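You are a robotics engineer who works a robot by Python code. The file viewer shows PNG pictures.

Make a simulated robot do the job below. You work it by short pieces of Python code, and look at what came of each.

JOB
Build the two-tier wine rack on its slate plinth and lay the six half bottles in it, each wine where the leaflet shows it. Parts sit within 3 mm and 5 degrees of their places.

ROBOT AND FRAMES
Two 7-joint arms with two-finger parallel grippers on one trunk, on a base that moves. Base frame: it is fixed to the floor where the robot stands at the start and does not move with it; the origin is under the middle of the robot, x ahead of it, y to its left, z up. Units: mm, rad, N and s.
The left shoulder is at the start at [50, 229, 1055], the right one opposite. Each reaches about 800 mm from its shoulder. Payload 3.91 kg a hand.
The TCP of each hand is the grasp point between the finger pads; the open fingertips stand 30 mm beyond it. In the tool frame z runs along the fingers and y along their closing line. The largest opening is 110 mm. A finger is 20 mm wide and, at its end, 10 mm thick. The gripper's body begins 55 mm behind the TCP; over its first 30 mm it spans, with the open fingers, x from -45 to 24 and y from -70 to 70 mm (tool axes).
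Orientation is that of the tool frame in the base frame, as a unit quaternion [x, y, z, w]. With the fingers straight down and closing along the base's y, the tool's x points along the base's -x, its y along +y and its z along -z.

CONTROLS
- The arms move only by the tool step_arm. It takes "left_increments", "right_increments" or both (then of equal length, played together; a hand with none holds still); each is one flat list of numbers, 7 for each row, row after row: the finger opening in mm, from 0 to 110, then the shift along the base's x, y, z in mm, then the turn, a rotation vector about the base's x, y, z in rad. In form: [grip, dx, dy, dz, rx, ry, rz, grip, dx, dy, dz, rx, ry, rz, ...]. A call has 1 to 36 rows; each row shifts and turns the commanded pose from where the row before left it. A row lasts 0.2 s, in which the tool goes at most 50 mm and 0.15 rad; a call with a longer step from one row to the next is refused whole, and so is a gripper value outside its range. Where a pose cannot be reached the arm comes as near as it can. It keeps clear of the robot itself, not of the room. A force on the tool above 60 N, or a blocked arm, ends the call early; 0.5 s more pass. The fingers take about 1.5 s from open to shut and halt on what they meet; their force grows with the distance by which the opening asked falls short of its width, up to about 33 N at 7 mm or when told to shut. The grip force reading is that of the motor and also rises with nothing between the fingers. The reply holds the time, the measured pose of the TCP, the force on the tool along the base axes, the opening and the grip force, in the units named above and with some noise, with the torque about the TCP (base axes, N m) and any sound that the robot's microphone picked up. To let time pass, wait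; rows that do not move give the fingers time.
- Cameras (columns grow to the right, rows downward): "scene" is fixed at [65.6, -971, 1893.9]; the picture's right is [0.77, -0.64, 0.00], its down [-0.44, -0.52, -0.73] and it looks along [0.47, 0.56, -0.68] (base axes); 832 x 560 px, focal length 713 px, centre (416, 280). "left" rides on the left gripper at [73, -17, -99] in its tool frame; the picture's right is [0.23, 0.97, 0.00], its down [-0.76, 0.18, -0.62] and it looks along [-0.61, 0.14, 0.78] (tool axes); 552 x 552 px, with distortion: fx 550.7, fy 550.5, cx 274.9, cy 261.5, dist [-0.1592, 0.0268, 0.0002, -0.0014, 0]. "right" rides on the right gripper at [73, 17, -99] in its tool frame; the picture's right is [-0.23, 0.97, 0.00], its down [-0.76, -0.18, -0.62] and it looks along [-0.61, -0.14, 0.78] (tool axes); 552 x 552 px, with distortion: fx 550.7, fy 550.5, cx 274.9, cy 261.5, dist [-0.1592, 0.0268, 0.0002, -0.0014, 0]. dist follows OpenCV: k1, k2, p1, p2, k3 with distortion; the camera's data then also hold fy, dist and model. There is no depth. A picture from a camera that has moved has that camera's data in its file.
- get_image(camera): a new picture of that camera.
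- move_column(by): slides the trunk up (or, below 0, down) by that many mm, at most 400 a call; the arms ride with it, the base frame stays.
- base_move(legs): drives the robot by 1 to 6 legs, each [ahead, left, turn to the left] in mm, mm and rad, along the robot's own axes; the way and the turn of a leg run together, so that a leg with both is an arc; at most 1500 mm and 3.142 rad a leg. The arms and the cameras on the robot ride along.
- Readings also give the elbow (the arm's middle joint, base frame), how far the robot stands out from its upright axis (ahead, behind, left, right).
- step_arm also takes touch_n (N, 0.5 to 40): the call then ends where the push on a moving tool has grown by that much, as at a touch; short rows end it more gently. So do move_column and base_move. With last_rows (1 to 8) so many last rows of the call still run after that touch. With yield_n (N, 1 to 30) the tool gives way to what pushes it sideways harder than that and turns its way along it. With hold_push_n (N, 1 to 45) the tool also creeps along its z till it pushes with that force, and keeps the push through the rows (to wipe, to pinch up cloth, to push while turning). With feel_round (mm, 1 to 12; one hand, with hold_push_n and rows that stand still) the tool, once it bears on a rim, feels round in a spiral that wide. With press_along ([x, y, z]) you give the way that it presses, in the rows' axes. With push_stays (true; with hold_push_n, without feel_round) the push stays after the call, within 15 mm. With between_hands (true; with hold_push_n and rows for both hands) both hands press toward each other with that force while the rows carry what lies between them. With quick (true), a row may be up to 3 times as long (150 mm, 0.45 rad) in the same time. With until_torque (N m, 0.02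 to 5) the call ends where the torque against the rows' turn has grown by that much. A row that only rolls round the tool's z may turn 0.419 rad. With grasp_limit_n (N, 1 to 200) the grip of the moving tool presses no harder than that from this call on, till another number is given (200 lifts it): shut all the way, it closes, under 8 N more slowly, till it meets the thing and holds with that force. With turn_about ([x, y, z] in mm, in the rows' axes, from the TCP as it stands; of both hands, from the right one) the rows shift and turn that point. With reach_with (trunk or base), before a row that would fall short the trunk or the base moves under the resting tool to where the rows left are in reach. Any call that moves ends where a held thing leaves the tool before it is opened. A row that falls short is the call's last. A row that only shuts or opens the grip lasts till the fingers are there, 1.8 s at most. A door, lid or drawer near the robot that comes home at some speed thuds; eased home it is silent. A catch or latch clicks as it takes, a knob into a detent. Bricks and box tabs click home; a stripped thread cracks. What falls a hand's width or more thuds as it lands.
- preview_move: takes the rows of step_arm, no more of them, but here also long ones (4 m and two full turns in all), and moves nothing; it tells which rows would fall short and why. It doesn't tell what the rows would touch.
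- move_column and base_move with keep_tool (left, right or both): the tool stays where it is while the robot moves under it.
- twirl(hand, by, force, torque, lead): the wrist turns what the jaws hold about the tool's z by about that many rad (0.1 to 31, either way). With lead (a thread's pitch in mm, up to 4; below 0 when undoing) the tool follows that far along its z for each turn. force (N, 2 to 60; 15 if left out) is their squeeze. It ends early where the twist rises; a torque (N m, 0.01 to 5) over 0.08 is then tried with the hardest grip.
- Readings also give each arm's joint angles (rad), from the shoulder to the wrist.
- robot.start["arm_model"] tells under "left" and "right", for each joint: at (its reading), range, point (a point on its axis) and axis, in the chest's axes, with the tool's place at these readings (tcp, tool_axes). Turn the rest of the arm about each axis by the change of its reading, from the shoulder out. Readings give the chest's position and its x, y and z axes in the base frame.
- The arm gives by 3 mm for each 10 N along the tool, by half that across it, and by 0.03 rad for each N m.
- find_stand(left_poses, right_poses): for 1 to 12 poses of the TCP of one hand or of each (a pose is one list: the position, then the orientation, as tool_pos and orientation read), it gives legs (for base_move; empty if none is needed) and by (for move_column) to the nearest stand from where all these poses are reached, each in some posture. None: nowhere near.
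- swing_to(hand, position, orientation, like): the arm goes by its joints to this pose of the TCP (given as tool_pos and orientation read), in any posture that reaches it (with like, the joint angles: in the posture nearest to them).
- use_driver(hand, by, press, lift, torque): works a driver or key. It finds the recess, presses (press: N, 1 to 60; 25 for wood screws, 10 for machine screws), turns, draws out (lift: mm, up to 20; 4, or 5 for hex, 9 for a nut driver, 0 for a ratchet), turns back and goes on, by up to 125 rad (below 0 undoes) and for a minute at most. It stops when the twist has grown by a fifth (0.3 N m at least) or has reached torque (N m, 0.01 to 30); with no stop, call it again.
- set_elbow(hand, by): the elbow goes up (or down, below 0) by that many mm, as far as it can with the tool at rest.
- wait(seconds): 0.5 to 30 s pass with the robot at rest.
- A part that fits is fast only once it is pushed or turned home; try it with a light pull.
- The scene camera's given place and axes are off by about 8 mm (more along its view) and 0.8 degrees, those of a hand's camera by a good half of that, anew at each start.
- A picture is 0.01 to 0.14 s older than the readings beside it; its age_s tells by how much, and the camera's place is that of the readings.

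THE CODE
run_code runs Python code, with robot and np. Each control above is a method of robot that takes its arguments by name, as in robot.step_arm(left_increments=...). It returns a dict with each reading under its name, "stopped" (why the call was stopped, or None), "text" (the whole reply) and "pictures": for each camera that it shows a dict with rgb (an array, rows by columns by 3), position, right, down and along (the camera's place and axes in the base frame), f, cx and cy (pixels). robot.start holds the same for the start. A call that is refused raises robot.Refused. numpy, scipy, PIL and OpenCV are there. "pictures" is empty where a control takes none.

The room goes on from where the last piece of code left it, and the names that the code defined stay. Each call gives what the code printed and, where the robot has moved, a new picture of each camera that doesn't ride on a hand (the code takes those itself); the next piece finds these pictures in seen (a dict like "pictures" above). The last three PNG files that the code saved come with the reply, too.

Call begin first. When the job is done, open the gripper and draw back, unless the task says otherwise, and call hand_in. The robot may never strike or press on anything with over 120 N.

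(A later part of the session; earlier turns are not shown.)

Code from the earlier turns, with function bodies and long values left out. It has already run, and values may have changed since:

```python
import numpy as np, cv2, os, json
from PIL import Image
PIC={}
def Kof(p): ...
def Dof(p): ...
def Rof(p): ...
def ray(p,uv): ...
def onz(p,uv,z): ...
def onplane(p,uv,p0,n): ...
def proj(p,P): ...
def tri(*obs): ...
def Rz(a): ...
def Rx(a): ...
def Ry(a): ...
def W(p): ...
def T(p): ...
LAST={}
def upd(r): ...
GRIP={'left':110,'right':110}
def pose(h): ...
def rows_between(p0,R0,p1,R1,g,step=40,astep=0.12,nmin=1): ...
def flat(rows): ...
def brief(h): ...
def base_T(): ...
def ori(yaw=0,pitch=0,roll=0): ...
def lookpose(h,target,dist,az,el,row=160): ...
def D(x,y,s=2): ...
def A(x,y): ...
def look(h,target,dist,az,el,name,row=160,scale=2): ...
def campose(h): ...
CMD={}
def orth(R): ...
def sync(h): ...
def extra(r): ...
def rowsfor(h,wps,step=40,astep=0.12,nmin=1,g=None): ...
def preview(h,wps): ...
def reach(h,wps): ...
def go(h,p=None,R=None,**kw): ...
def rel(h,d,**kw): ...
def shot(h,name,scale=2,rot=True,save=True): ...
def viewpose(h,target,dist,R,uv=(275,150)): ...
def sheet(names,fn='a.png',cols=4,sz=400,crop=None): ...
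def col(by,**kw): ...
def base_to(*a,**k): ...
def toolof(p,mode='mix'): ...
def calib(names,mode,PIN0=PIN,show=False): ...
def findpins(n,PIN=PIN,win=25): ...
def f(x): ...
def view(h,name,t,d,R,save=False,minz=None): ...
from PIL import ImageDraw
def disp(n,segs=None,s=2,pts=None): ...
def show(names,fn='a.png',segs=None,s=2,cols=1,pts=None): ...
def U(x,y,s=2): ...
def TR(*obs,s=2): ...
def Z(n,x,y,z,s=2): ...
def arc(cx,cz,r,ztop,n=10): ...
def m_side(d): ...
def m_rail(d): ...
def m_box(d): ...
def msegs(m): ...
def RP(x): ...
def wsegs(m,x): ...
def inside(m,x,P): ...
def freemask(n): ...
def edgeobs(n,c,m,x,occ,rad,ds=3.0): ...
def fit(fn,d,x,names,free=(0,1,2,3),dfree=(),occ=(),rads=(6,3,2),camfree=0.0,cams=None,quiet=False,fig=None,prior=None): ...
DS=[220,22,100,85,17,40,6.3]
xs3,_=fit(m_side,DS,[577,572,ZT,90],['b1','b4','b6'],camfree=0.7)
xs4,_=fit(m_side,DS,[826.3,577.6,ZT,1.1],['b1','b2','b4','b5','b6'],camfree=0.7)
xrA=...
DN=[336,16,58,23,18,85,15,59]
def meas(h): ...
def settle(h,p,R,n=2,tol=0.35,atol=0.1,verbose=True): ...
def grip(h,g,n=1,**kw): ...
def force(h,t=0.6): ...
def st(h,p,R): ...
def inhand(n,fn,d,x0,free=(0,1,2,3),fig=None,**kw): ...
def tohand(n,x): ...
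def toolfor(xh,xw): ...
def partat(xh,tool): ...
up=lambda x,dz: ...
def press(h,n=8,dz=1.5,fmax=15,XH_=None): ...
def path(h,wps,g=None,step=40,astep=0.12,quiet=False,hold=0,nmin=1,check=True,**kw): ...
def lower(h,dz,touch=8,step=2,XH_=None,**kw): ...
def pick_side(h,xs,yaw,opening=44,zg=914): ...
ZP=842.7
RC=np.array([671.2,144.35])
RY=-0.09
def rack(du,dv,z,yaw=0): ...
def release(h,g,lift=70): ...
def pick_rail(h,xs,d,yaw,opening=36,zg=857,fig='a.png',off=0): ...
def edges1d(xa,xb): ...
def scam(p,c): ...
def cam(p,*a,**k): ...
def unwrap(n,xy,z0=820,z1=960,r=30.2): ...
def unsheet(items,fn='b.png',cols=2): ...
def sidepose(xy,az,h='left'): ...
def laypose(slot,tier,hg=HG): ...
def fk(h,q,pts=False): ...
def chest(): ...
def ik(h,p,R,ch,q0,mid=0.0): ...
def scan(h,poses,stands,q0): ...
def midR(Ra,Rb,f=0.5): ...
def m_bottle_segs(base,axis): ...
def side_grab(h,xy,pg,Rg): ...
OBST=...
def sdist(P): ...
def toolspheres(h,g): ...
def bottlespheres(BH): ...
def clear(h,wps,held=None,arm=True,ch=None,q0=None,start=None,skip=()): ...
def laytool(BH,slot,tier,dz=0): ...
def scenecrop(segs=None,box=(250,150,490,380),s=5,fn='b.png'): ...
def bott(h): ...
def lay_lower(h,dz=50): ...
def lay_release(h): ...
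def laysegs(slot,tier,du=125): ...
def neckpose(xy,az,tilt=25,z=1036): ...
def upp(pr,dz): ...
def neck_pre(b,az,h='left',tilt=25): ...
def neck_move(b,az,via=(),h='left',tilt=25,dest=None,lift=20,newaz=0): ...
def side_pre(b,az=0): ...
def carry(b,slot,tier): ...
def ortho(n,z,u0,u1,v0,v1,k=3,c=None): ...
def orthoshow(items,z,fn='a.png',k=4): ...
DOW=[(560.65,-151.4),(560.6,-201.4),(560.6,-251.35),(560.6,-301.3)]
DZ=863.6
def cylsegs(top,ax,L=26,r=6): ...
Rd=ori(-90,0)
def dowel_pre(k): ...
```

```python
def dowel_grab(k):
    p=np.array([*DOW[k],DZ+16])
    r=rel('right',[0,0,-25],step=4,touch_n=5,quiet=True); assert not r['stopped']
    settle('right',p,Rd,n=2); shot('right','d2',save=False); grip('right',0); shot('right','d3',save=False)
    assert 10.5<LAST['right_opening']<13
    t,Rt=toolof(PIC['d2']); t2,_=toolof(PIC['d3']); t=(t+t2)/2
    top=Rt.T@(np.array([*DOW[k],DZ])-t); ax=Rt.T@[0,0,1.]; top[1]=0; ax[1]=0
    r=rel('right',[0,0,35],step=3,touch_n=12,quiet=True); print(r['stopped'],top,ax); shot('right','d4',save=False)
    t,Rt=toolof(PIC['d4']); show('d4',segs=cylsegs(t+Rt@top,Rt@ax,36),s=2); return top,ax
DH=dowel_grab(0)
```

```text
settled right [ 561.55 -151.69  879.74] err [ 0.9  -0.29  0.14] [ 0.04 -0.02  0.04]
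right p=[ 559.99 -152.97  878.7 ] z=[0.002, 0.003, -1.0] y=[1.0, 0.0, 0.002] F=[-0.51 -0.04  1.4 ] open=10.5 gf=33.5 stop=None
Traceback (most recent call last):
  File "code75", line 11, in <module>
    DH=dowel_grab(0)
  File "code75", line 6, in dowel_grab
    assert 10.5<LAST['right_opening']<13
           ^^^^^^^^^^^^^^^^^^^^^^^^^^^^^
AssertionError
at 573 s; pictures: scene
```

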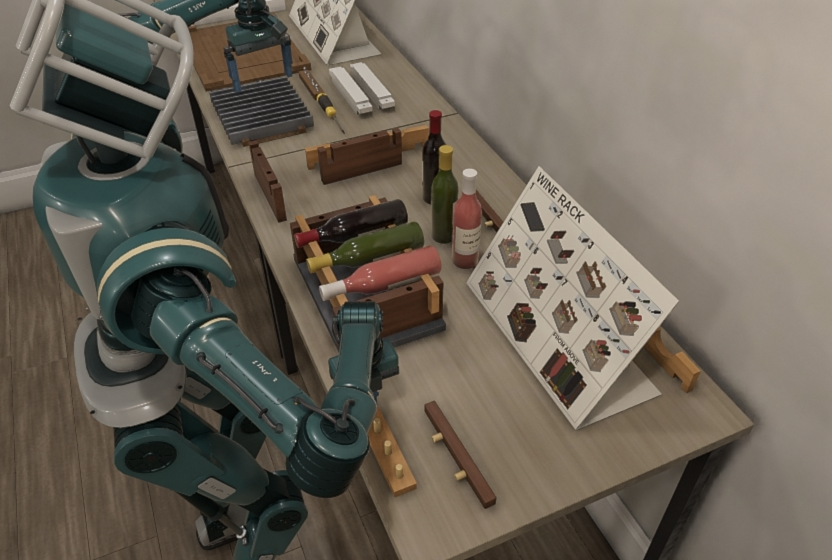

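```python
def dowel_lift(k):
    t,Rt=toolof(PIC['d2']); t2,_=toolof(PIC['d3']); t=(t+t2)/2
    top=Rt.T@(np.array([*DOW[k],DZ])-t); ax=Rt.T@[0,0,1.]; top[1]=0; ax[1]=0
    r=rel('right',[0,0,35],step=3,touch_n=12,quiet=True); print(r['stopped'],top,ax,force('right'),LAST['right_opening']); shot('right','d4',save=False)
    t,Rt=toolof(PIC['d4']); show(['d4'],segs=cylsegs(t+Rt@top,Rt@ax,36),s=2); return top,ax
def dowel_grab(k):
    p=np.array([*DOW[k],DZ+16])
    r=rel('right',[0,0,-25],step=4,touch_n=5,quiet=True); assert not r['stopped']
    settle('right',p,Rd,n=2); shot('right','d2',save=False); grip('right',0); shot('right','d3',save=False)
    assert 9<LAST['right_opening']<13
    return dowel_lift(k)
DH=dowel_lift(0)
```

```text
None [ 0.55  0.   15.48] [ 0.  0. -1.] (array([-0.06, -0.2 , -0.11]), array([-0.01, -0.02,  0.02])) 10.5
at 577 s; pictures: scene, a.png
```

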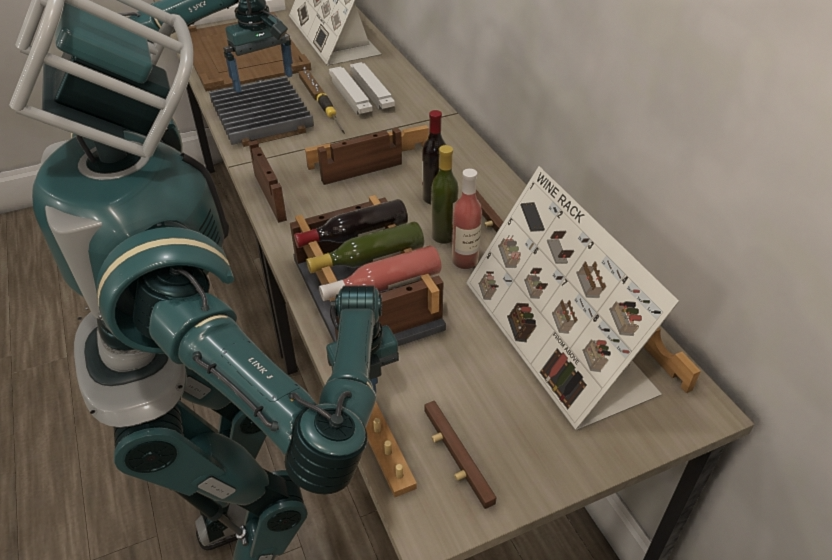

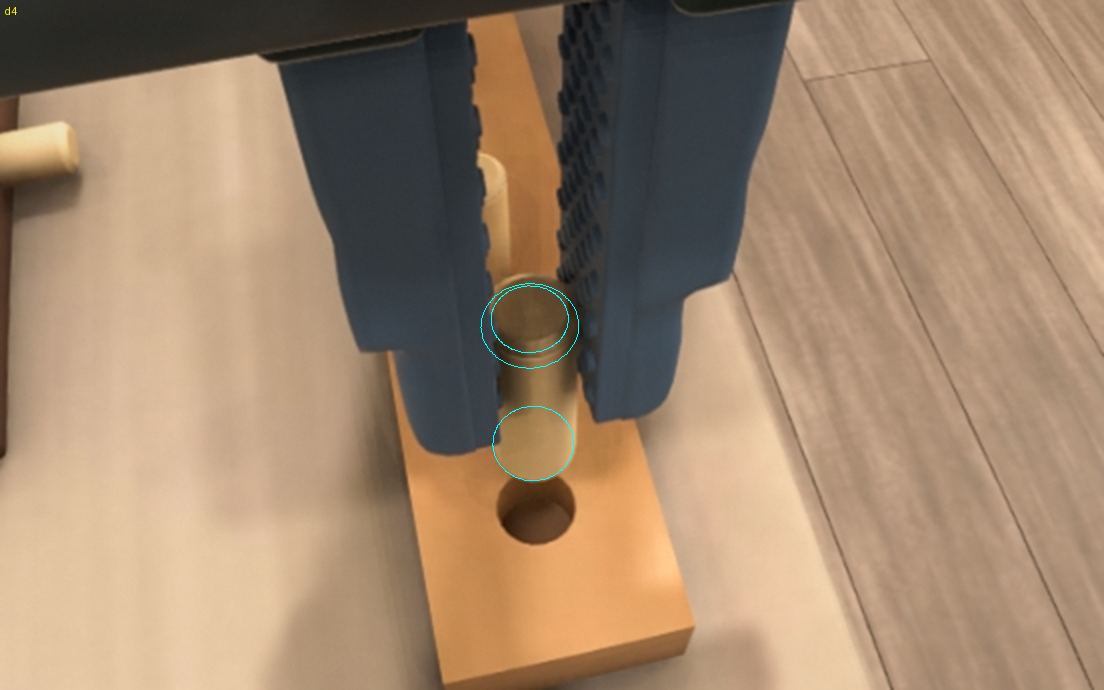

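```python
def dowel_over(du,dv,tier=1):
    hole=rack(du,dv,ZP+100*tier)[:3]; top=DH[0]+[-0.4,0,0]
    p=hole+[0,0,40+7]-Rd@top; c=CMD['right'][0]
    path('right',[((c[0],c[1],1060),Rd),((p[0],p[1],1060),Rd),(p,Rd)],quiet=True); settle('right',p,Rd,n=2)
    shot('right','d5',save=False); t,Rt=toolof(PIC['d5'])
    sx=rack(0,dv,ZP+100*(tier-1)); x,_=fit(m_side,DS,sx,['d5'],free=(0,1),rads=(8,4,2)); print('seen offset',x[:2]-sx[:2],'tool err',t-p)
    show('d5',segs=np.r_[cylsegs(t+Rt@top,Rt@DH[1],38),wsegs(m_side(DS),x)])
    return (x[:2]-sx[:2])-(t-p)[:2]
corr=dowel_over(42,140); print(corr)
```

```text
UNREACH right hand would fall short: row 8, 9 (row 8: joint 2 at its end (1 is at the shoulder); short by 7.0 mm and 0.0 rad; no clear posture reaches the last pose from here; it does with the base 100.0 mm ahead and 0.0 to the left; it does with the tool turned by [0.244, -0.07, 0.0] rad about the base axes; with reach_with the robot looks for a place from which the rows are in reach)
Traceback (most recent call last):
  File "code77", line 10, in <module>
    corr=dowel_over(42,140); print(corr)
  File "code77", line 5, in dowel_over
    path('right',[((c[0],c[1],1060),Rd),((p[0],p[1],1060),Rd),(p,Rd)],quiet=True); settle('right',p,Rd,n=2)
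    ~~~~^^^^^^^^^^^^^^^^^^^^^^^^^^^^^^^^^^^^^^^^^^^^^^^^^^^^^^^^^^^^^^^^^^^^^^^^^
  File "code35", line 3, in path
    if check and not reach(h,wps): raise RuntimeError('unreachable')
                                   ^^^^^^^^^^^^^^^^^^^^^^^^^^^^^^^^^
RuntimeError: unreachable
at 577 s; pictures: scene
```

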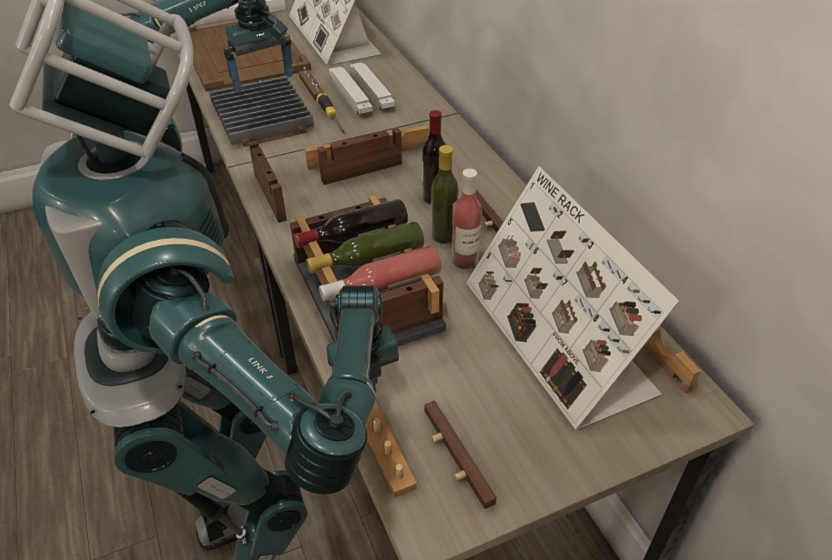

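```python
rel('right',[0,0,150],quiet=True)
base_to(290,190,0)
corr=dowel_over(42,140); print(corr)
```

```text
base [290.39 191.21   0.  ] None [422.0, 295.0, 594.0, 574.0]
settled right [ 713.81  283.5  1005.72] err [ 0.39 -0.63  0.54] [-0.02 -0.06  0.05]
pose [671.83 283.45 842.7   -0.09   0.     0.  ] dims  n 190 med px 0.26 off 
seen offset [ 0.41 -0.9 ] tool err [ 0.39 -0.63  0.54]
[ 0.02 -0.27]
at 584 s; pictures: scene, a.png
```

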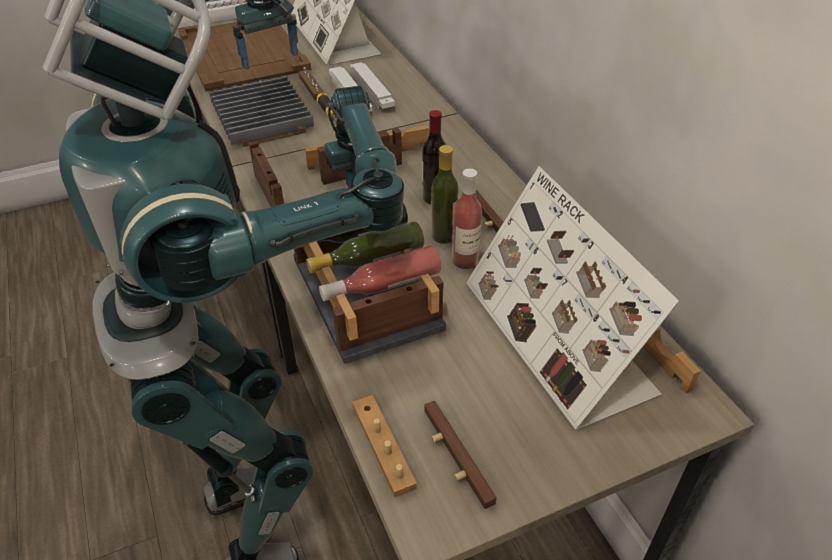

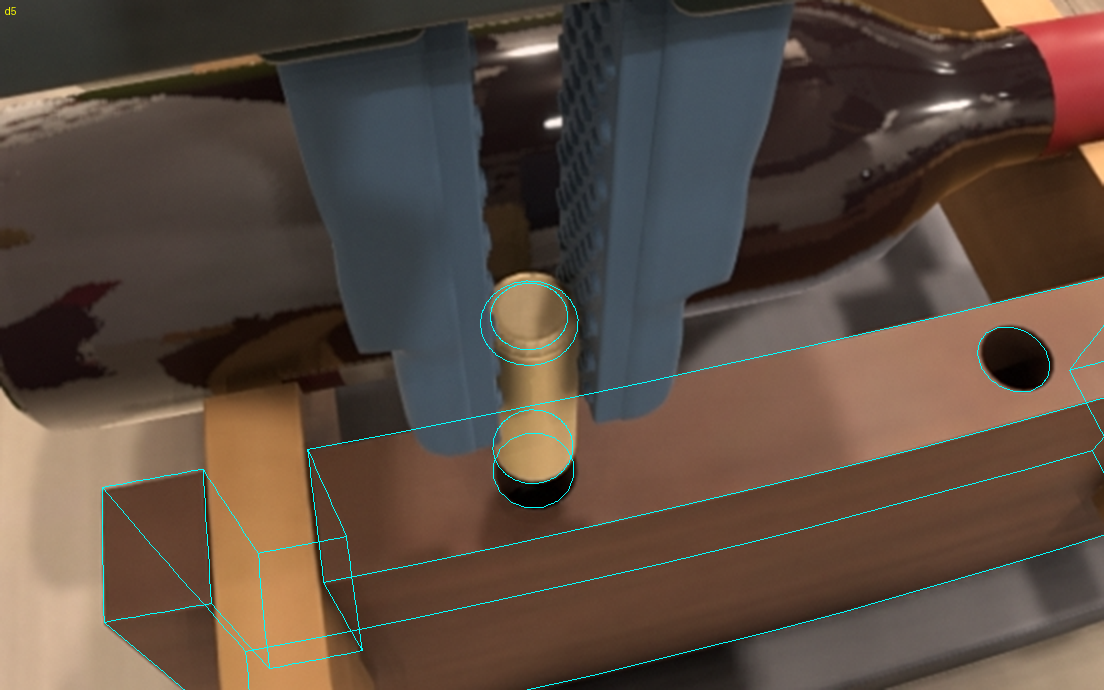

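```python
def dtop(): 
    t,Rt=meas('right'); return (t+Rt@DH[0])-[*RC,ZP+100]
def dowel_in(corr):
    if np.abs(corr).max()>0.4: rel('right',[*corr,0],quiet=True,check=False)
    r=rel('right',[0,0,-31],step=1.5,touch_n=5,check=False,quiet=True); print((r['stopped'] or 'none')[:20],'top',dtop())
    for i in range(5):
        r=rel('right',[0,0,-1],quiet=True,check=False,hold=2); F=T(r['right_mean force']); print('F',F,'top',dtop())
        if F[2]>6 or dtop()[2]<15.5: break
dowel_in(corr)
```

```text
stopped in row 21 (r top [ 42.67 140.38  19.32]
F [-1.28 -0.22  2.31] top [ 42.94 140.37  19.29]
F [-0.66  0.24  4.68] top [ 42.86 140.34  19.23]
F [-1.53 -0.34  6.7 ] top [ 42.94 140.3   19.22]
at 591 s; pictures: scene
```

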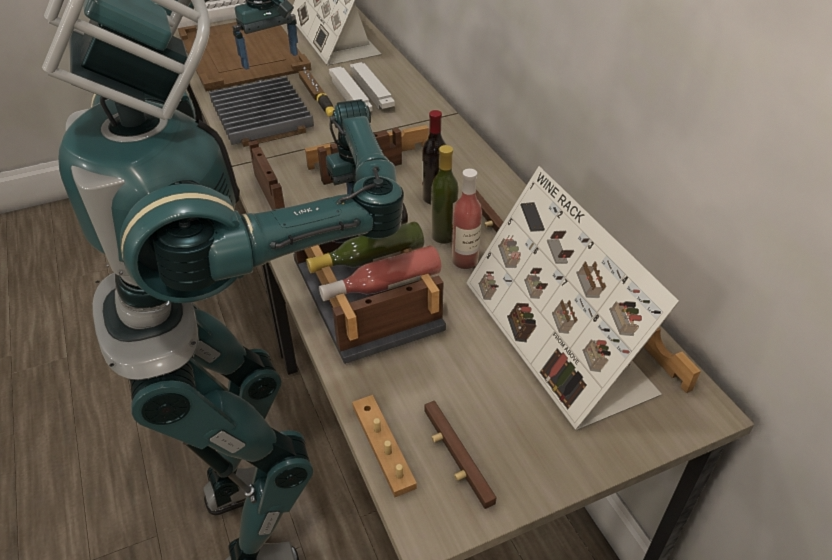

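```python
release('right',30,lift=40)
def dowel_fetch(k):
    c=CMD['right'][0]; path('right',[((c[0],c[1],1060),Rd),((*DOW[k],1060),Rd)],quiet=True)
    dowel_pre(k); show('d1','b.png',segs=np.concatenate([cylsegs([*d,DZ],[0,0,1]) for d in DOW]),s=1.2)
    # check that the dowel is seen where expected
    c=cam('d1'); uv=proj(c,[*DOW[k],DZ])[0].astype(int); px=PIC['d1']['rgb'][uv[1]-5:uv[1]+5,uv[0]-5:uv[0]+5].reshape(-1,3).mean(0); print('colour',px,px[1]/px[0]); assert px[1]/px[0]>0.75
    return dowel_grab(k)
DH=dowel_fetch(1)
corr=dowel_over(-42,140); print(corr)
dowel_in(corr)
```

```text
right p=[714.33 283.89 977.  ] z=[-0.003, 0.002, -1.0] y=[1.0, 0.003, -0.003] F=[-0.51  0.69 -0.4 ] open=30.7 gf=0.0 stop=None
lifted None
settled right [ 560.55 -202.76  905.64] err [-0.05 -1.36  1.04] [0.1  0.18 0.14]
colour [243.84 205.59 147.02] 0.8431348425196851
settled right [ 560.4  -200.52  878.92] err [-0.2   0.88 -0.68] [-0.18 -0.28 -0.31]
right p=[ 560.52 -200.71  879.1 ] z=[0.009, -0.002, -1.0] y=[1.0, -0.005, 0.009] F=[ 1.21  0.13 -0.5 ] open=10.6 gf=32.9 stop=None
None [-0.85  0.   15.32] [-0.  0. -1.] (array([-0.09,  0.15,  0.16]), array([-0.02,  0.  ,  0.01])) 10.6
settled right [ 630.19  286.31 1004.76] err [ 0.77  0.64 -0.25] [ 0.09 -0.13  0.15]
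pose [672.18 283.98 842.7   -0.09   0.     0.  ] dims  n 138 med px 0.24 off 
seen offset [ 0.76 -0.37] tool err [ 0.77  0.64 -0.25]
[-0.   -1.01]
stopped in row 21 (r top [-41.55 139.44  18.59]
F [ 0.03 -0.32  2.62] top [-41.56 139.45  18.49]
F [ 0.05 -0.62  4.16] top [-41.53 139.46  18.48]
F [-0.27 -0.98  7.2 ] top [-41.54 139.45  18.47]
at 621 s; pictures: scene, b.png, a.png
```

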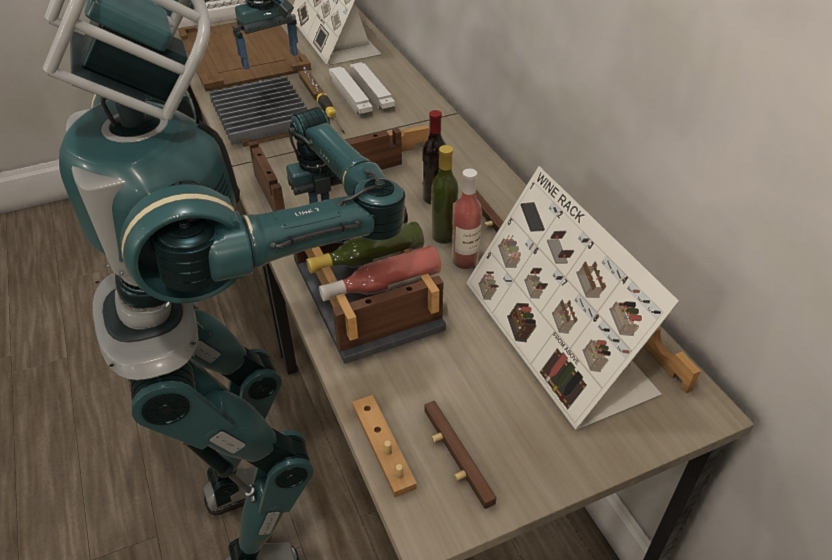

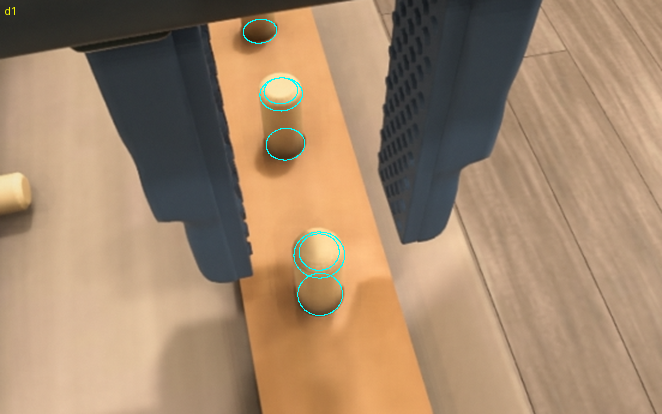

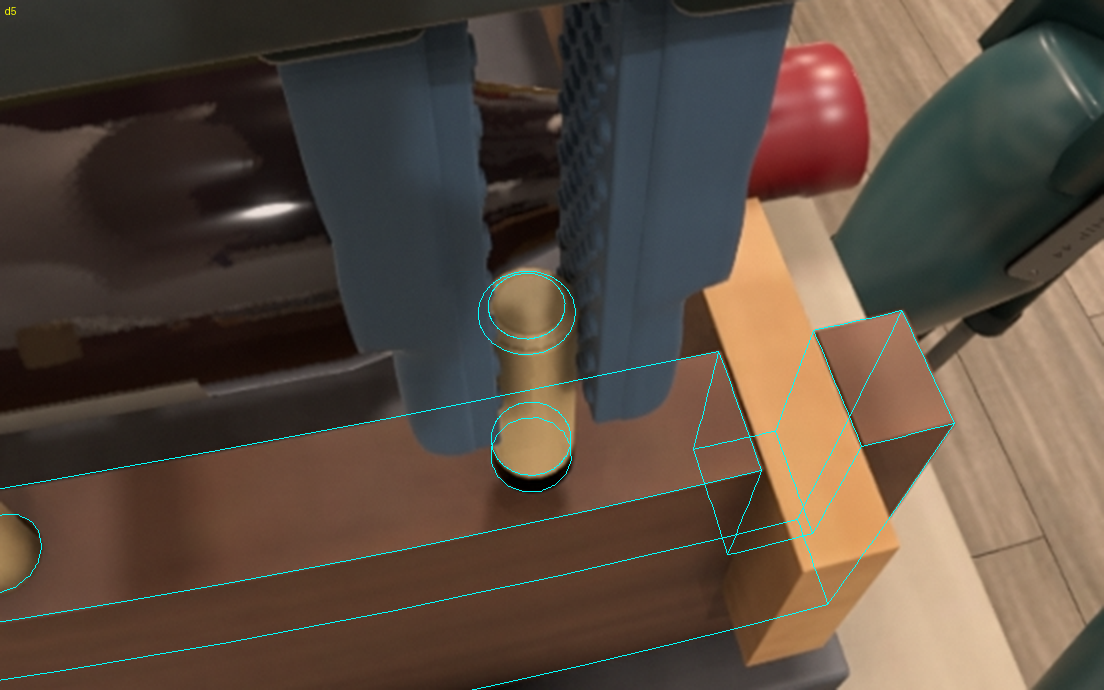

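```python
release('right',30,lift=40)
DH=dowel_fetch(2)
corr=dowel_over(42,-140); print(corr); assert np.abs(corr).max()<2.5
dowel_in(corr); os.remove('b.png')
```

```text
right p=[628.83 284.68 976.5 ] z=[0.001, 0.002, -1.0] y=[1.0, -0.005, 0.001] F=[-0.3   0.33  0.1 ] open=30.6 gf=0.1 stop=None
lifted None
settled right [ 560.14 -250.54  904.38] err [-0.46  0.81 -0.22] [ 0.35  0.11 -0.22]
colour [226.48 185.67 130.09] 0.8198074885199576
settled right [ 560.32 -252.19  878.94] err [-0.28 -0.84 -0.66] [ 0.04 -0.02  0.05]
right p=[ 559.29 -252.48  878.5 ] z=[0.001, 0.004, -1.0] y=[1.0, 0.002, 0.001] F=[0.39 0.11 0.  ] open=10.7 gf=33.0 stop=None
None [ 0.85  0.   15.31] [ 0.  0. -1.] (array([-0.17,  0.08, -0.3 ]), array([-0.01,  0.02,  0.03])) 10.7
settled right [ 713.78    4.19 1005.92] err [0.8  0.35 0.91] [0.3  0.22 0.06]
pose [671.43   3.86 842.7   -0.09   0.     0.  ] dims  n 163 med px 0.24 off 
seen offset [ 0.45 -0.49] tool err [0.8  0.35 0.91]
[-0.35 -0.84]
stopped in row 21 (r top [  41.26 -139.     18.47]
F [1.27 1.68 2.64] top [  40.68 -139.16   18.82]
F [0.78 0.68 5.61] top [  40.74 -139.1    18.82]
F [-0.08 -0.17  6.9 ] top [  41.16 -138.61   18.4 ]
at 651 s; pictures: scene, a.png
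```

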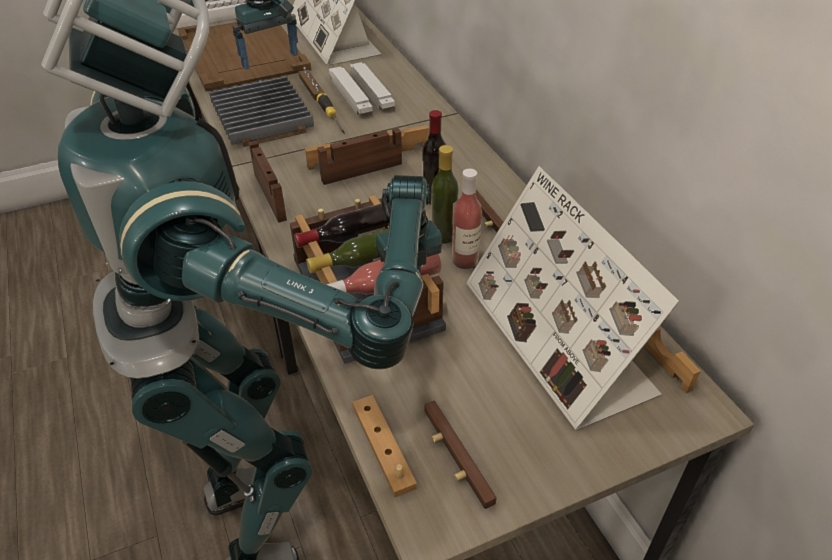

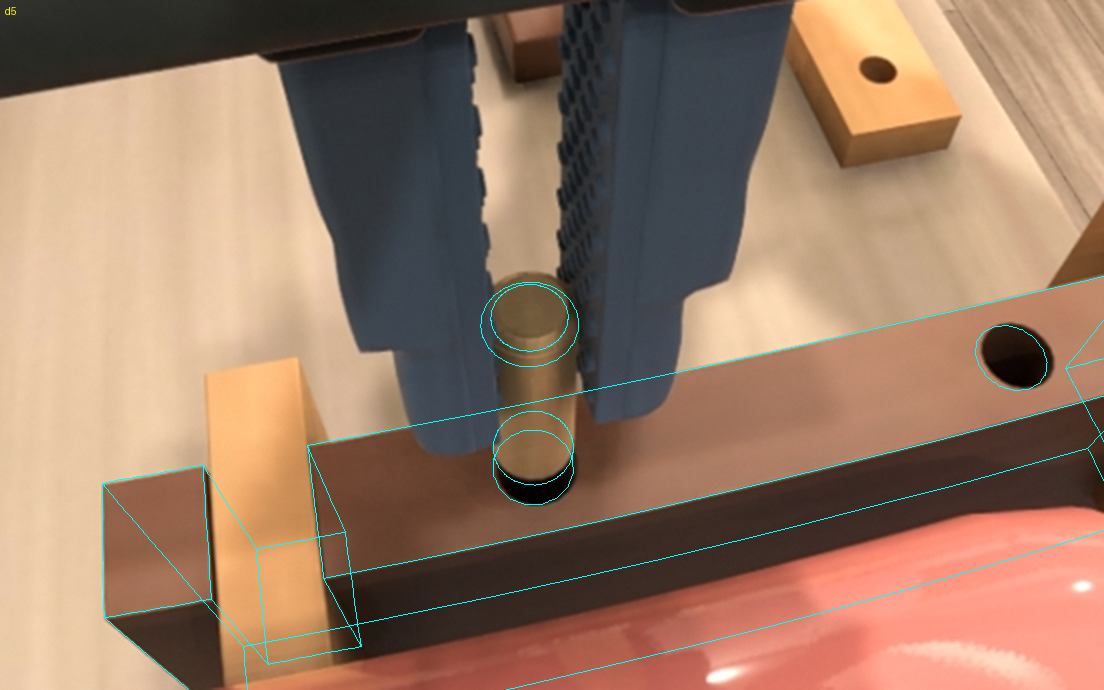

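```python
release('right',30,lift=40)
DH=dowel_fetch(3)
corr=dowel_over(-42,-140); print(corr); assert np.abs(corr).max()<2.5
dowel_in(corr); os.remove('b.png'); os.remove('a.png')
```

```text
right p=[711.39   4.26 976.3 ] z=[-0.004, 0.001, -1.0] y=[1.0, 0.0, -0.004] F=[ 0.67  0.19 -0.3 ] open=30.4 gf=0.0 stop=None
lifted None
settled right [ 560.91 -300.71  904.86] err [0.31 0.59 0.26] [0.07 0.03 0.06]
colour [212.74 167.19 110.9 ] 0.78588887844317
settled right [ 560.58 -299.98  879.29] err [-0.02  1.32 -0.31] [ 0.22  0.26 -0.14]
right p=[ 559.74 -300.65  879.2 ] z=[-0.005, 0.006, -1.0] y=[1.0, -0.003, -0.005] F=[-0.07 -0.12  0.1 ] open=10.4 gf=32.8 stop=None
None [-1.4   0.   15.68] [ 0.  0. -1.] (array([ 0.01,  0.19, -0.3 ]), array([-0.02,  0.  , -0.02])) 10.4
settled right [ 629.14    5.82 1005.72] err [ 0.16 -0.39  0.33] [0.03 0.02 0.25]
pose [670.27   3.29 842.7   -0.09   0.     0.  ] dims  n 149 med px 0.32 off 
seen offset [-0.71 -1.06] tool err [ 0.16 -0.39  0.33]
[-0.87 -0.66]
stopped in row 21 (r top [ -42.69 -140.79   18.93]
F [-0.33 -0.35  2.87] top [ -42.68 -140.8    18.89]
F [-0.21 -0.68  4.85] top [ -42.68 -140.71   18.89]
F [ 0.07 -0.01  7.13] top [ -42.67 -140.75   18.84]
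at 680 s; pictures: scene
```

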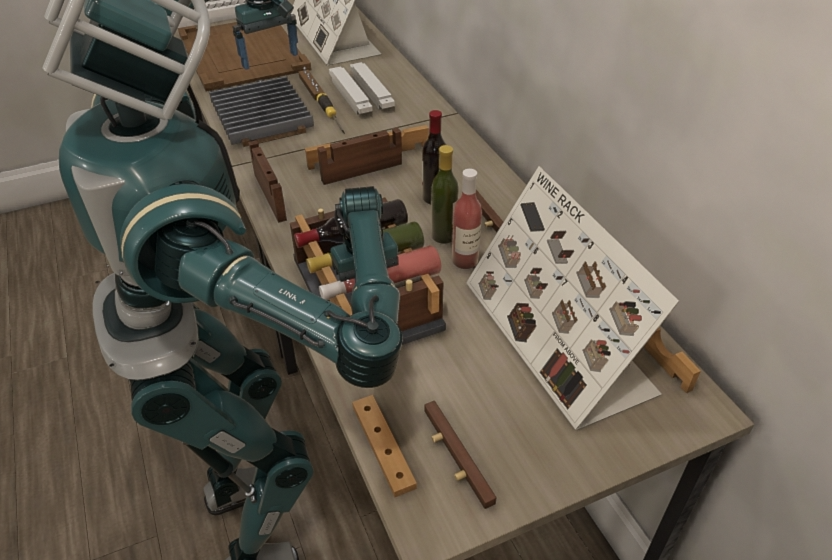

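```python
release('right',30,lift=40); GRIP['right']=110
go('right',(630,0,1100),Rd,quiet=True); go('right',(600,-330,1130),Rd,quiet=True)
col(1245-LAST['chest position'][2]); base_to(310,280,0)
R=ori(xs4[3],0)
path('left',[((760,600,1180),ori(40,0)),((826,577,1080),R)],quiet=True)
def pick_side(h,xs,yaw,opening=44,zg=914):
    R=ori(yaw,0); p=np.array([xs[0],xs[1],zg])+R[:,0]*4
    go(h,p+[0,0,60],R,g=opening,quiet=True); settle(h,p+[0,0,60],R,n=1)
    shot(h,'g1',save=False); x,_=fit(m_side,DS,xs,['g1'],free=(0,1,3))
    assert np.abs(x[:3]-xs[:3]).max()<3
    r=rel(h,[0,0,-60],step=6,touch_n=6,quiet=True); assert not r['stopped']
    settle(h,p,R,n=1); shot(h,'g2',save=False); grip(h,0); shot(h,'g3',save=False); assert abs(LAST[h+'_opening']-22)<1.5
    rel(h,[0,0,30],step=10,quiet=True); print(force(h)); shot(h,'g4',save=False)
    x0=tohand('g3',xs); x0[:3]=(x0[:3]+tohand('g2',xs)[:3])/2; print('kin',x0); x0[1]=0
    x=inhand('g4',m_side,DS,x0,free=(0,1,3),rads=(10,5,3))
    show('g4',segs=wsegs(m_side(DS),partat(x,toolof(PIC['g4'])))); return x,x0
XHv,XHk=pick_side('left',xs4,xs4[3])
```

```text
right p=[627.81   4.87 976.  ] z=[-0.0, 0.003, -1.0] y=[1.0, 0.005, -0.0] F=[-0.26 -0.18 -0.7 ] open=30.5 gf=0.1 stop=None
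lifted None
chest [332.7, 106.1, 1243.5] [-465.0, 38.0] None
base [309.6  273.27  -0.  ] None [422.0, 295.0, 594.0, 590.0]
settled left [821.46 576.99 974.27] err [-0.75 -0.47  0.27] [ 0.14 -0.32 -0.38]
pose [825.89 577.07 820.02   1.04   0.     0.  ] dims  n 204 med px 0.2 off 
settled left [822.92 576.85 913.81] err [ 0.71 -0.61 -0.19] [ 0.05 -0.19 -0.28]
left p=[823.47 577.79 914.2 ] z=[0.004, 0.001, -1.0] y=[-0.023, 1.0, 0.001] F=[0.87 0.24 0.6 ] open=21.7 gf=33.1 stop=None
(array([-0.23, -0.  , -2.63]), array([-0.02,  0.03,  0.  ]))
kin [  2.58  -0.12 -93.77  -0.25   0.23  -0.06]
pose [  3.18  -0.19 -93.77  -0.23   0.23  -0.06] dims  n 66 med px 0.2 off
at 700 s; pictures: scene, a.png
```

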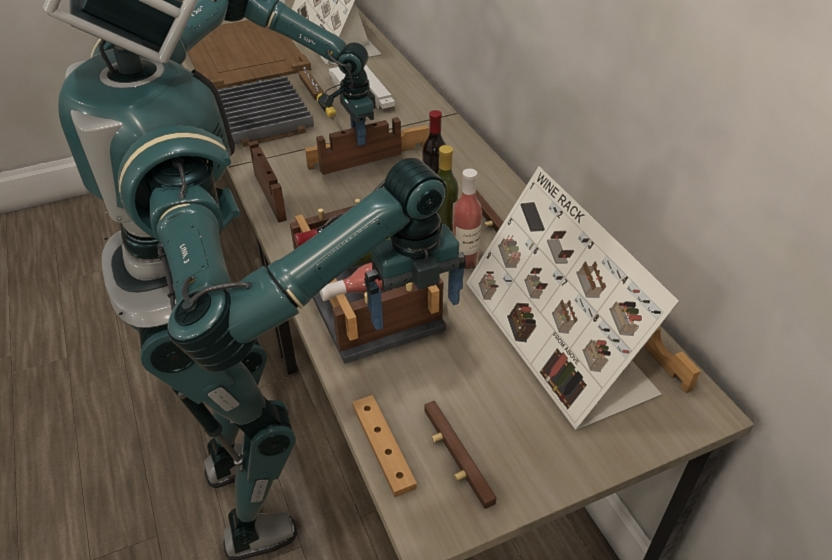

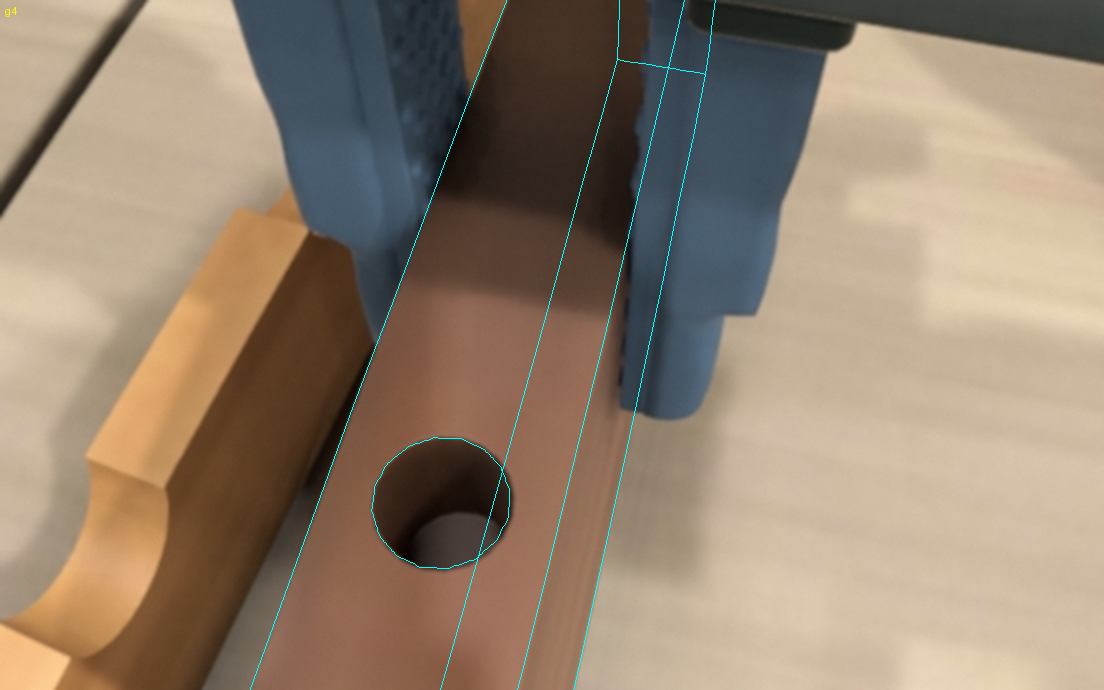

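```python
XH=np.array([3.0,-0.15,-93.8,-0.15,0.15,0])
path('left',[((824,577,1140),R),((690,520,1140),R)],quiet=True,step=30)
base_to(290,20,0)
XT=rack(-0.2,-140,ZP+100)
p1,R1=toolfor(XH,up(XT,28))
path('left',[((p1[0],p1[1],1130),R1),(p1,R1)],step=25,quiet=True); settle('left',p1,R1,n=3); print(T(LAST['left_elbow']),XT)
r=lower('left',32,touch=8)
```

```text
base [294.36  26.34  -0.  ] None [427.0, 295.0, 551.0, 590.0]
settled left [ 666.12    4.34 1063.92] err [-1.42 -0.16 -0.57] [-0.08  0.08  0.21]
[ 629.72  282.23 1359.8 ] [670.78   4.35 942.7   -0.09   0.     0.  ]
stop: stopped in row 16 (left hand): the force on the tool changed by as muc F [ 0.49 -0.28 -2.5 ] M [ 0.   -0.01 -0.01] part [670.8    3.62 943.33   0.13  -0.14   0.04]
at 715 s; pictures: scene
```

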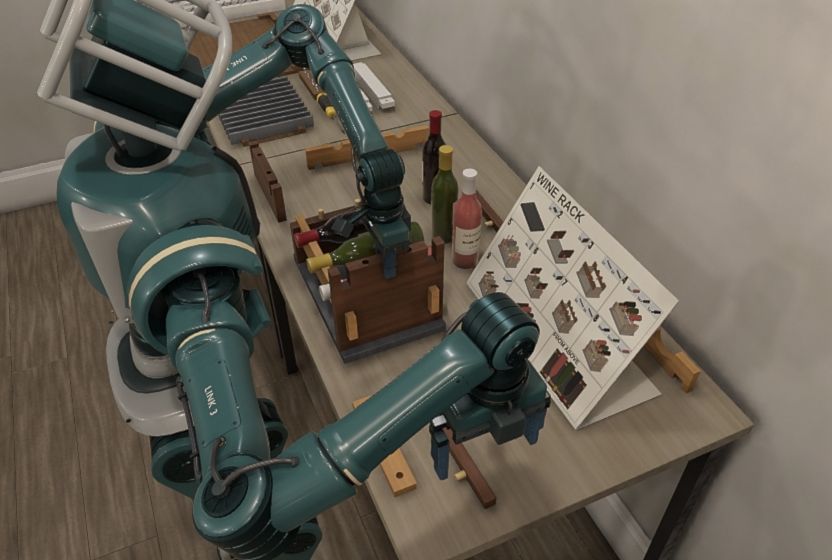

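```python
press('left',n=6,dz=1.5,fmax=10)
release('left',44)
go('left',(660,200,1150),ori(20,0),quiet=True)
base_to(260,150,0)
R=ori(xs3[3],0)
path('left',[((620,480,1130),ori(70,0)),((577,568,1060),R)],quiet=True)
XHv,XHk=pick_side('left',xs3,xs3[3]); os.remove('a.png')
XH=(XHv*2+XHk)/3; XH[5]=0
XT=rack(0,140,ZP+100)
p1,R1=toolfor(XH,up(XT,28))
path('left',[((577,568,1120),R),((650,440,1120),R1),((p1[0],p1[1],1115),R1),(p1,R1)],step=25,quiet=True); settle('left',p1,R1,n=3); print(T(LAST['left_elbow']),XT)
r=lower('left',32,touch=8)
```

```text
cmd z 1035.6 F [ 1.24 -0.75  1.96] M [-0.05  0.02  0.02] part [670.17   4.29 943.57   0.27  -0.13  -0.13]
cmd z 1034.1 F [-0.   -0.74  4.99] M [ 0.06  0.03 -0.01] part [669.92   3.76 943.16   0.21  -0.14  -0.01]
cmd z 1032.6 F [0.04 0.79 9.33] M [ 0.02  0.04 -0.02] part [669.94   3.7  943.16   0.21  -0.14  -0.  ]
cmd z 1031.1 F [-0.02  0.94 11.47] M [ 0.09  0.15 -0.02] part [669.9    3.7  943.16   0.21  -0.14   0.  ]
left p=[ 666.48    4.   1036.6 ] z=[0.006, 0.001, -1.0] y=[-0.005, 1.0, 0.001] F=[ 0.05 -0.19  0.2 ] open=43.8 gf=0.1 stop=None
lifted None
base [253.86 150.09  -0.  ] None [416.0, 295.0, 508.0, 590.0]
settled left [577.44 568.87 974.34] err [0.33 1.02 0.34] [-0.23  0.14 -0.01]
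pose [577.19 573.18 819.99  90.26   0.     0.  ] dims  n 190 med px 0.2 off 
settled left [576.38 567.27 913.87] err [-0.73 -0.59 -0.13] [0.13 0.   0.05]
left p=[576.22 567.19 914.1 ] z=[-0.0, 0.003, -1.0] y=[-1.0, -0.005, 0.0] F=[0.7  0.09 0.4 ] open=21.7 gf=32.9 stop=None
(array([-0.26, -0.06, -3.19]), array([-0.02, -0.02,  0.01]))
kin [  4.55  -0.6  -93.58  -0.03   0.16   0.  ]
pose [  4.61  -0.16 -93.58  -0.12   0.16   0.  ] dims  n 69 med px 0.28 off 
settled left [ 665.23  284.17 1063.83] err [-1.34 -0.29 -0.43] [ 0.28  0.03 -0.01]
[ 551.66  556.23 1311.6 ] [671.42 284.35 942.7   -0.09   0.     0.  ]
stop: stopped in row 16 (left hand): the force on the tool changed by as muc F [-0.42  0.4  -2.3 ] M [-0.02 -0.05  0.02] part [671.45 285.18 943.51  -0.11  -0.     0.27]
at 751 s; pictures: scene
```

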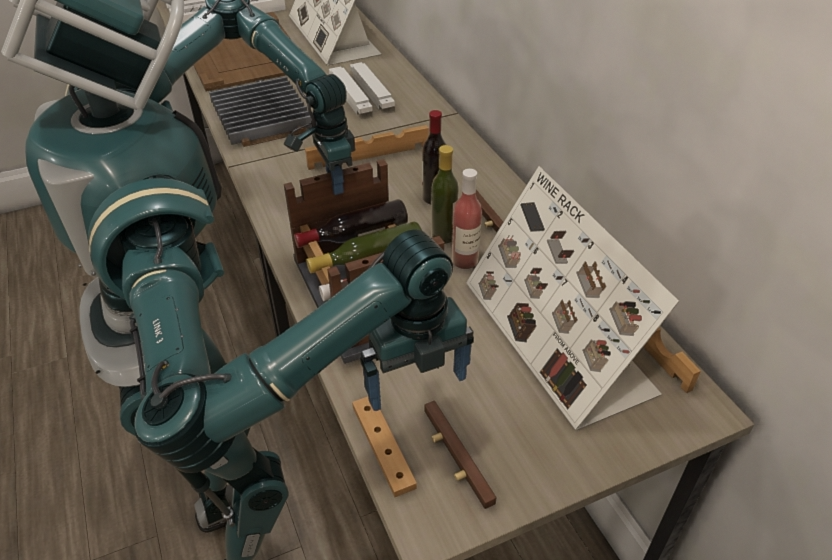

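```python
press('left',n=6,dz=1.5,fmax=10)
release('left',44); GRIP['left']=110
OBST['rack']=('box',(556,797,-24,312,820,1044)); OBST.pop('side3'); OBST.pop('side4')
view('left','o1',(671,284,1020),300,ori(80,-15))
view('left','o2',(671,4,1020),300,ori(80,-25))
view('left','o3',(671,144,1020),380,ori(167,-20))
xL2,_=fit(m_side,DS,rack(0,140,ZP+100),[n for n in ('o1','o3') if n in PIC],camfree=0.6)
xR2,_=fit(m_side,DS,rack(0,-140,ZP+100),[n for n in ('o2','o3') if n in PIC],camfree=0.6)
show([n for n in ('o1','o2') if n in PIC],'b.png',segs=np.r_[wsegs(m_side(DS),xL2),wsegs(m_side(DS),xR2)],s=1.5,cols=2)
go('left',(680,420,1200),ori(60,0),quiet=True)
base_to(320,330,0)
R=ori(xrA[3],0)
path('left',[((820,640,1180),R),((870,640,1030),R)],quiet=True)
XH=pick_rail('left',xrA,DN,xrA[3],zg=868)
```

```text
cmd z 1035.6 F [0.78 0.99 2.06] M [ 0.07  0.26 -0.06] part [671.81 283.98 943.25  -0.16  -0.05   0.35]
cmd z 1034.1 F [2.21 0.51 3.83] M [-0.01  0.08  0.  ] part [671.75 284.65 943.64  -0.05   0.01   0.22]
cmd z 1032.6 F [-0.84  1.43  8.68] M [0.02 0.06 0.  ] part [671.85 284.73 943.65  -0.05  -0.04   0.31]
cmd z 1031.1 F [-0.92  2.04 11.26] M [0.03 0.12 0.  ] part [671.83 284.66 943.65  -0.05  -0.04   0.32]
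left p=[ 664.04  284.3  1036.4 ] z=[0.004, 0.003, -1.0] y=[0.003, 1.0, 0.003] F=[-0.11  0.39  0.  ] open=44.0 gf=0.1 stop=None
lifted None
o1 [ 682.    267.12 1197.89] elbow [ 524.12  564.07 1367.  ]
o2 [ 687.4    17.76 1197.74] elbow [ 595.03  375.73 1365.8 ]
o3 [ 683.92  163.56 1277.55] elbow [ 481.7  438.2 1498.4]
pose [671.05 285.04 943.04  -0.2    0.     0.  ] dims  n 663 med px 0.2 off [[0.2, -0.1, -0.4], [-0.2, 0.1, 0.4]]
pose [670.57   4.33 944.17   0.53   0.     0.  ] dims  n 685 med px 0.38 off [[-0.4, -0.2, -0.5], [0.4, 0.2, 0.5]]
base [322.87 334.34   0.  ] None [491.0, 295.0, 542.0, 591.0]
settled left [869.78 640.5  936.85] err [-0.29 -0.14 -1.15] [ 0.03 -0.36  0.22]
pose [869.53 639.43 820.    -4.53   0.     0.  ] dims  n 152 med px 0.23 off 
settled left [869.49 640.68 868.34] err [-0.58  0.04  0.34] [-0.01  0.3  -0.27]
left p=[868.97 639.5  867.5 ] z=[-0.006, -0.003, -1.0] y=[0.082, 0.997, -0.003] F=[-0.32 -0.71 -0.2 ] open=15.9 gf=32.5 stop=None
(array([-0.11,  0.07, -2.  ]), array([-0.  ,  0.05,  0.01]))
[  0.82   0.3  -48.37   0.17  -0.3    0.1 ]
pose [  1.87   0.04 -48.37  -0.07  -0.3    0.1 ] dims  n 59 med px 0.34 off
at 784 s; pictures: scene, b.png, a.png
```

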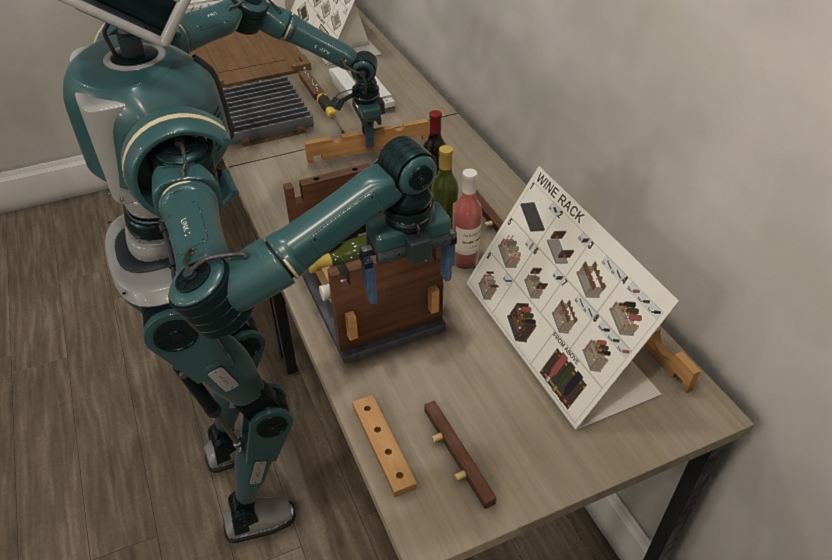

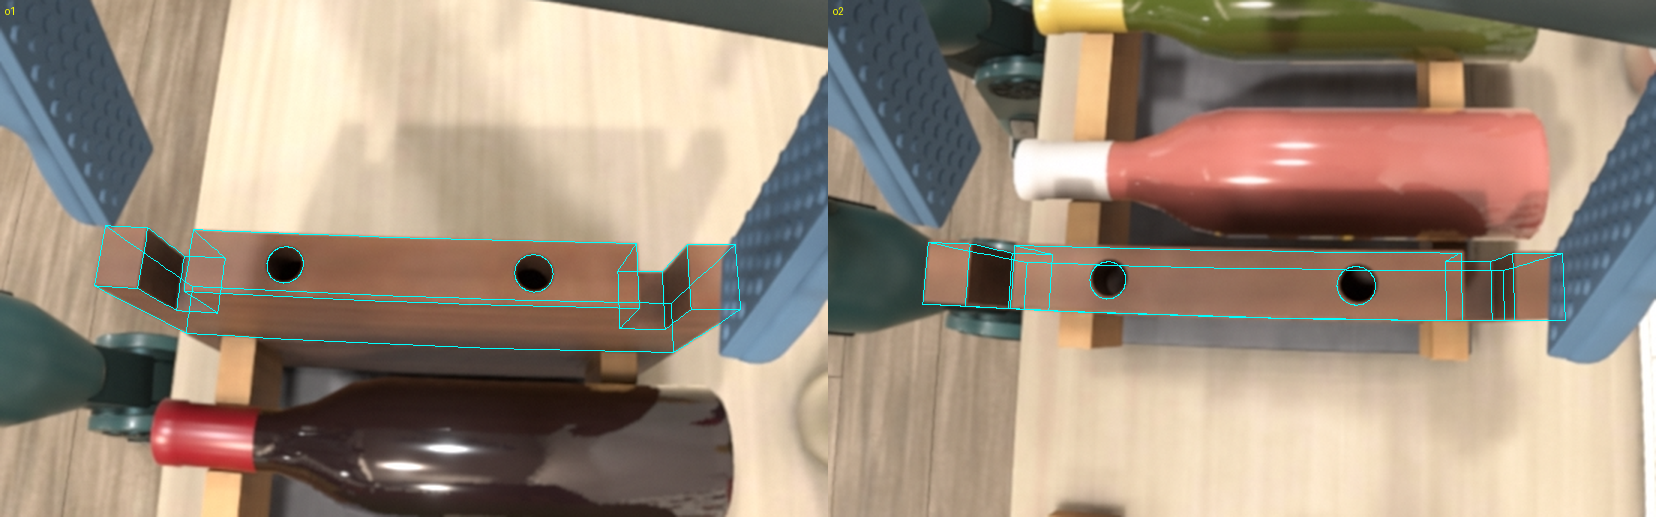

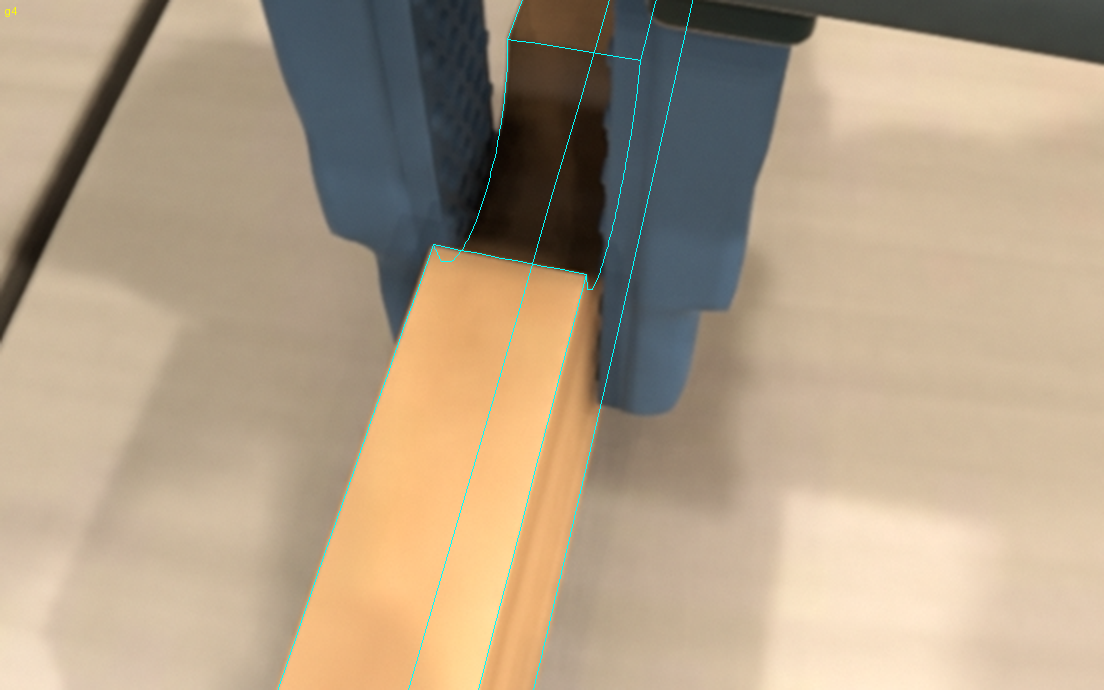

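```python
XH=np.array([1.1,0,-48.4,0,-0.25,0])
XF2=np.array([585.85,144.45,ZP+142,89.9,0,0])
p1,R1=toolfor(XH,up(XF2,63))
path('left',[((870,640,1160),R),((740,600,1170),ori(45,0)),((670,540,1170),R1)],step=30,quiet=True)
base_to(260,90,0)
path('left',[((p1[0],p1[1],1160),R1),(p1,R1)],step=30,quiet=True)
settle('left',p1,R1,n=3); print('elbow',T(LAST['left_elbow']))
print('target',XF2)
r=lower('left',66,touch=4)
```

```text
base [258.    85.82   0.  ] None [403.0, 295.0, 539.0, 590.0]
settled left [ 586.36  144.73 1095.37] err [ 0.51  1.17 -0.73] [-0.37  0.14  0.02]
elbow [ 556.25  423.52 1398.9 ]
target [585.85 144.45 984.7   89.9    0.     0.  ]
stop: stopped in row 26 (left hand): the force on the tool changed by as muc F [-0.88 -0.56 -0.6 ] M [-0.02  0.02  0.  ] part [ 585.    145.7  1000.97   89.93    0.04    0.12]
at 802 s; pictures: scene
```

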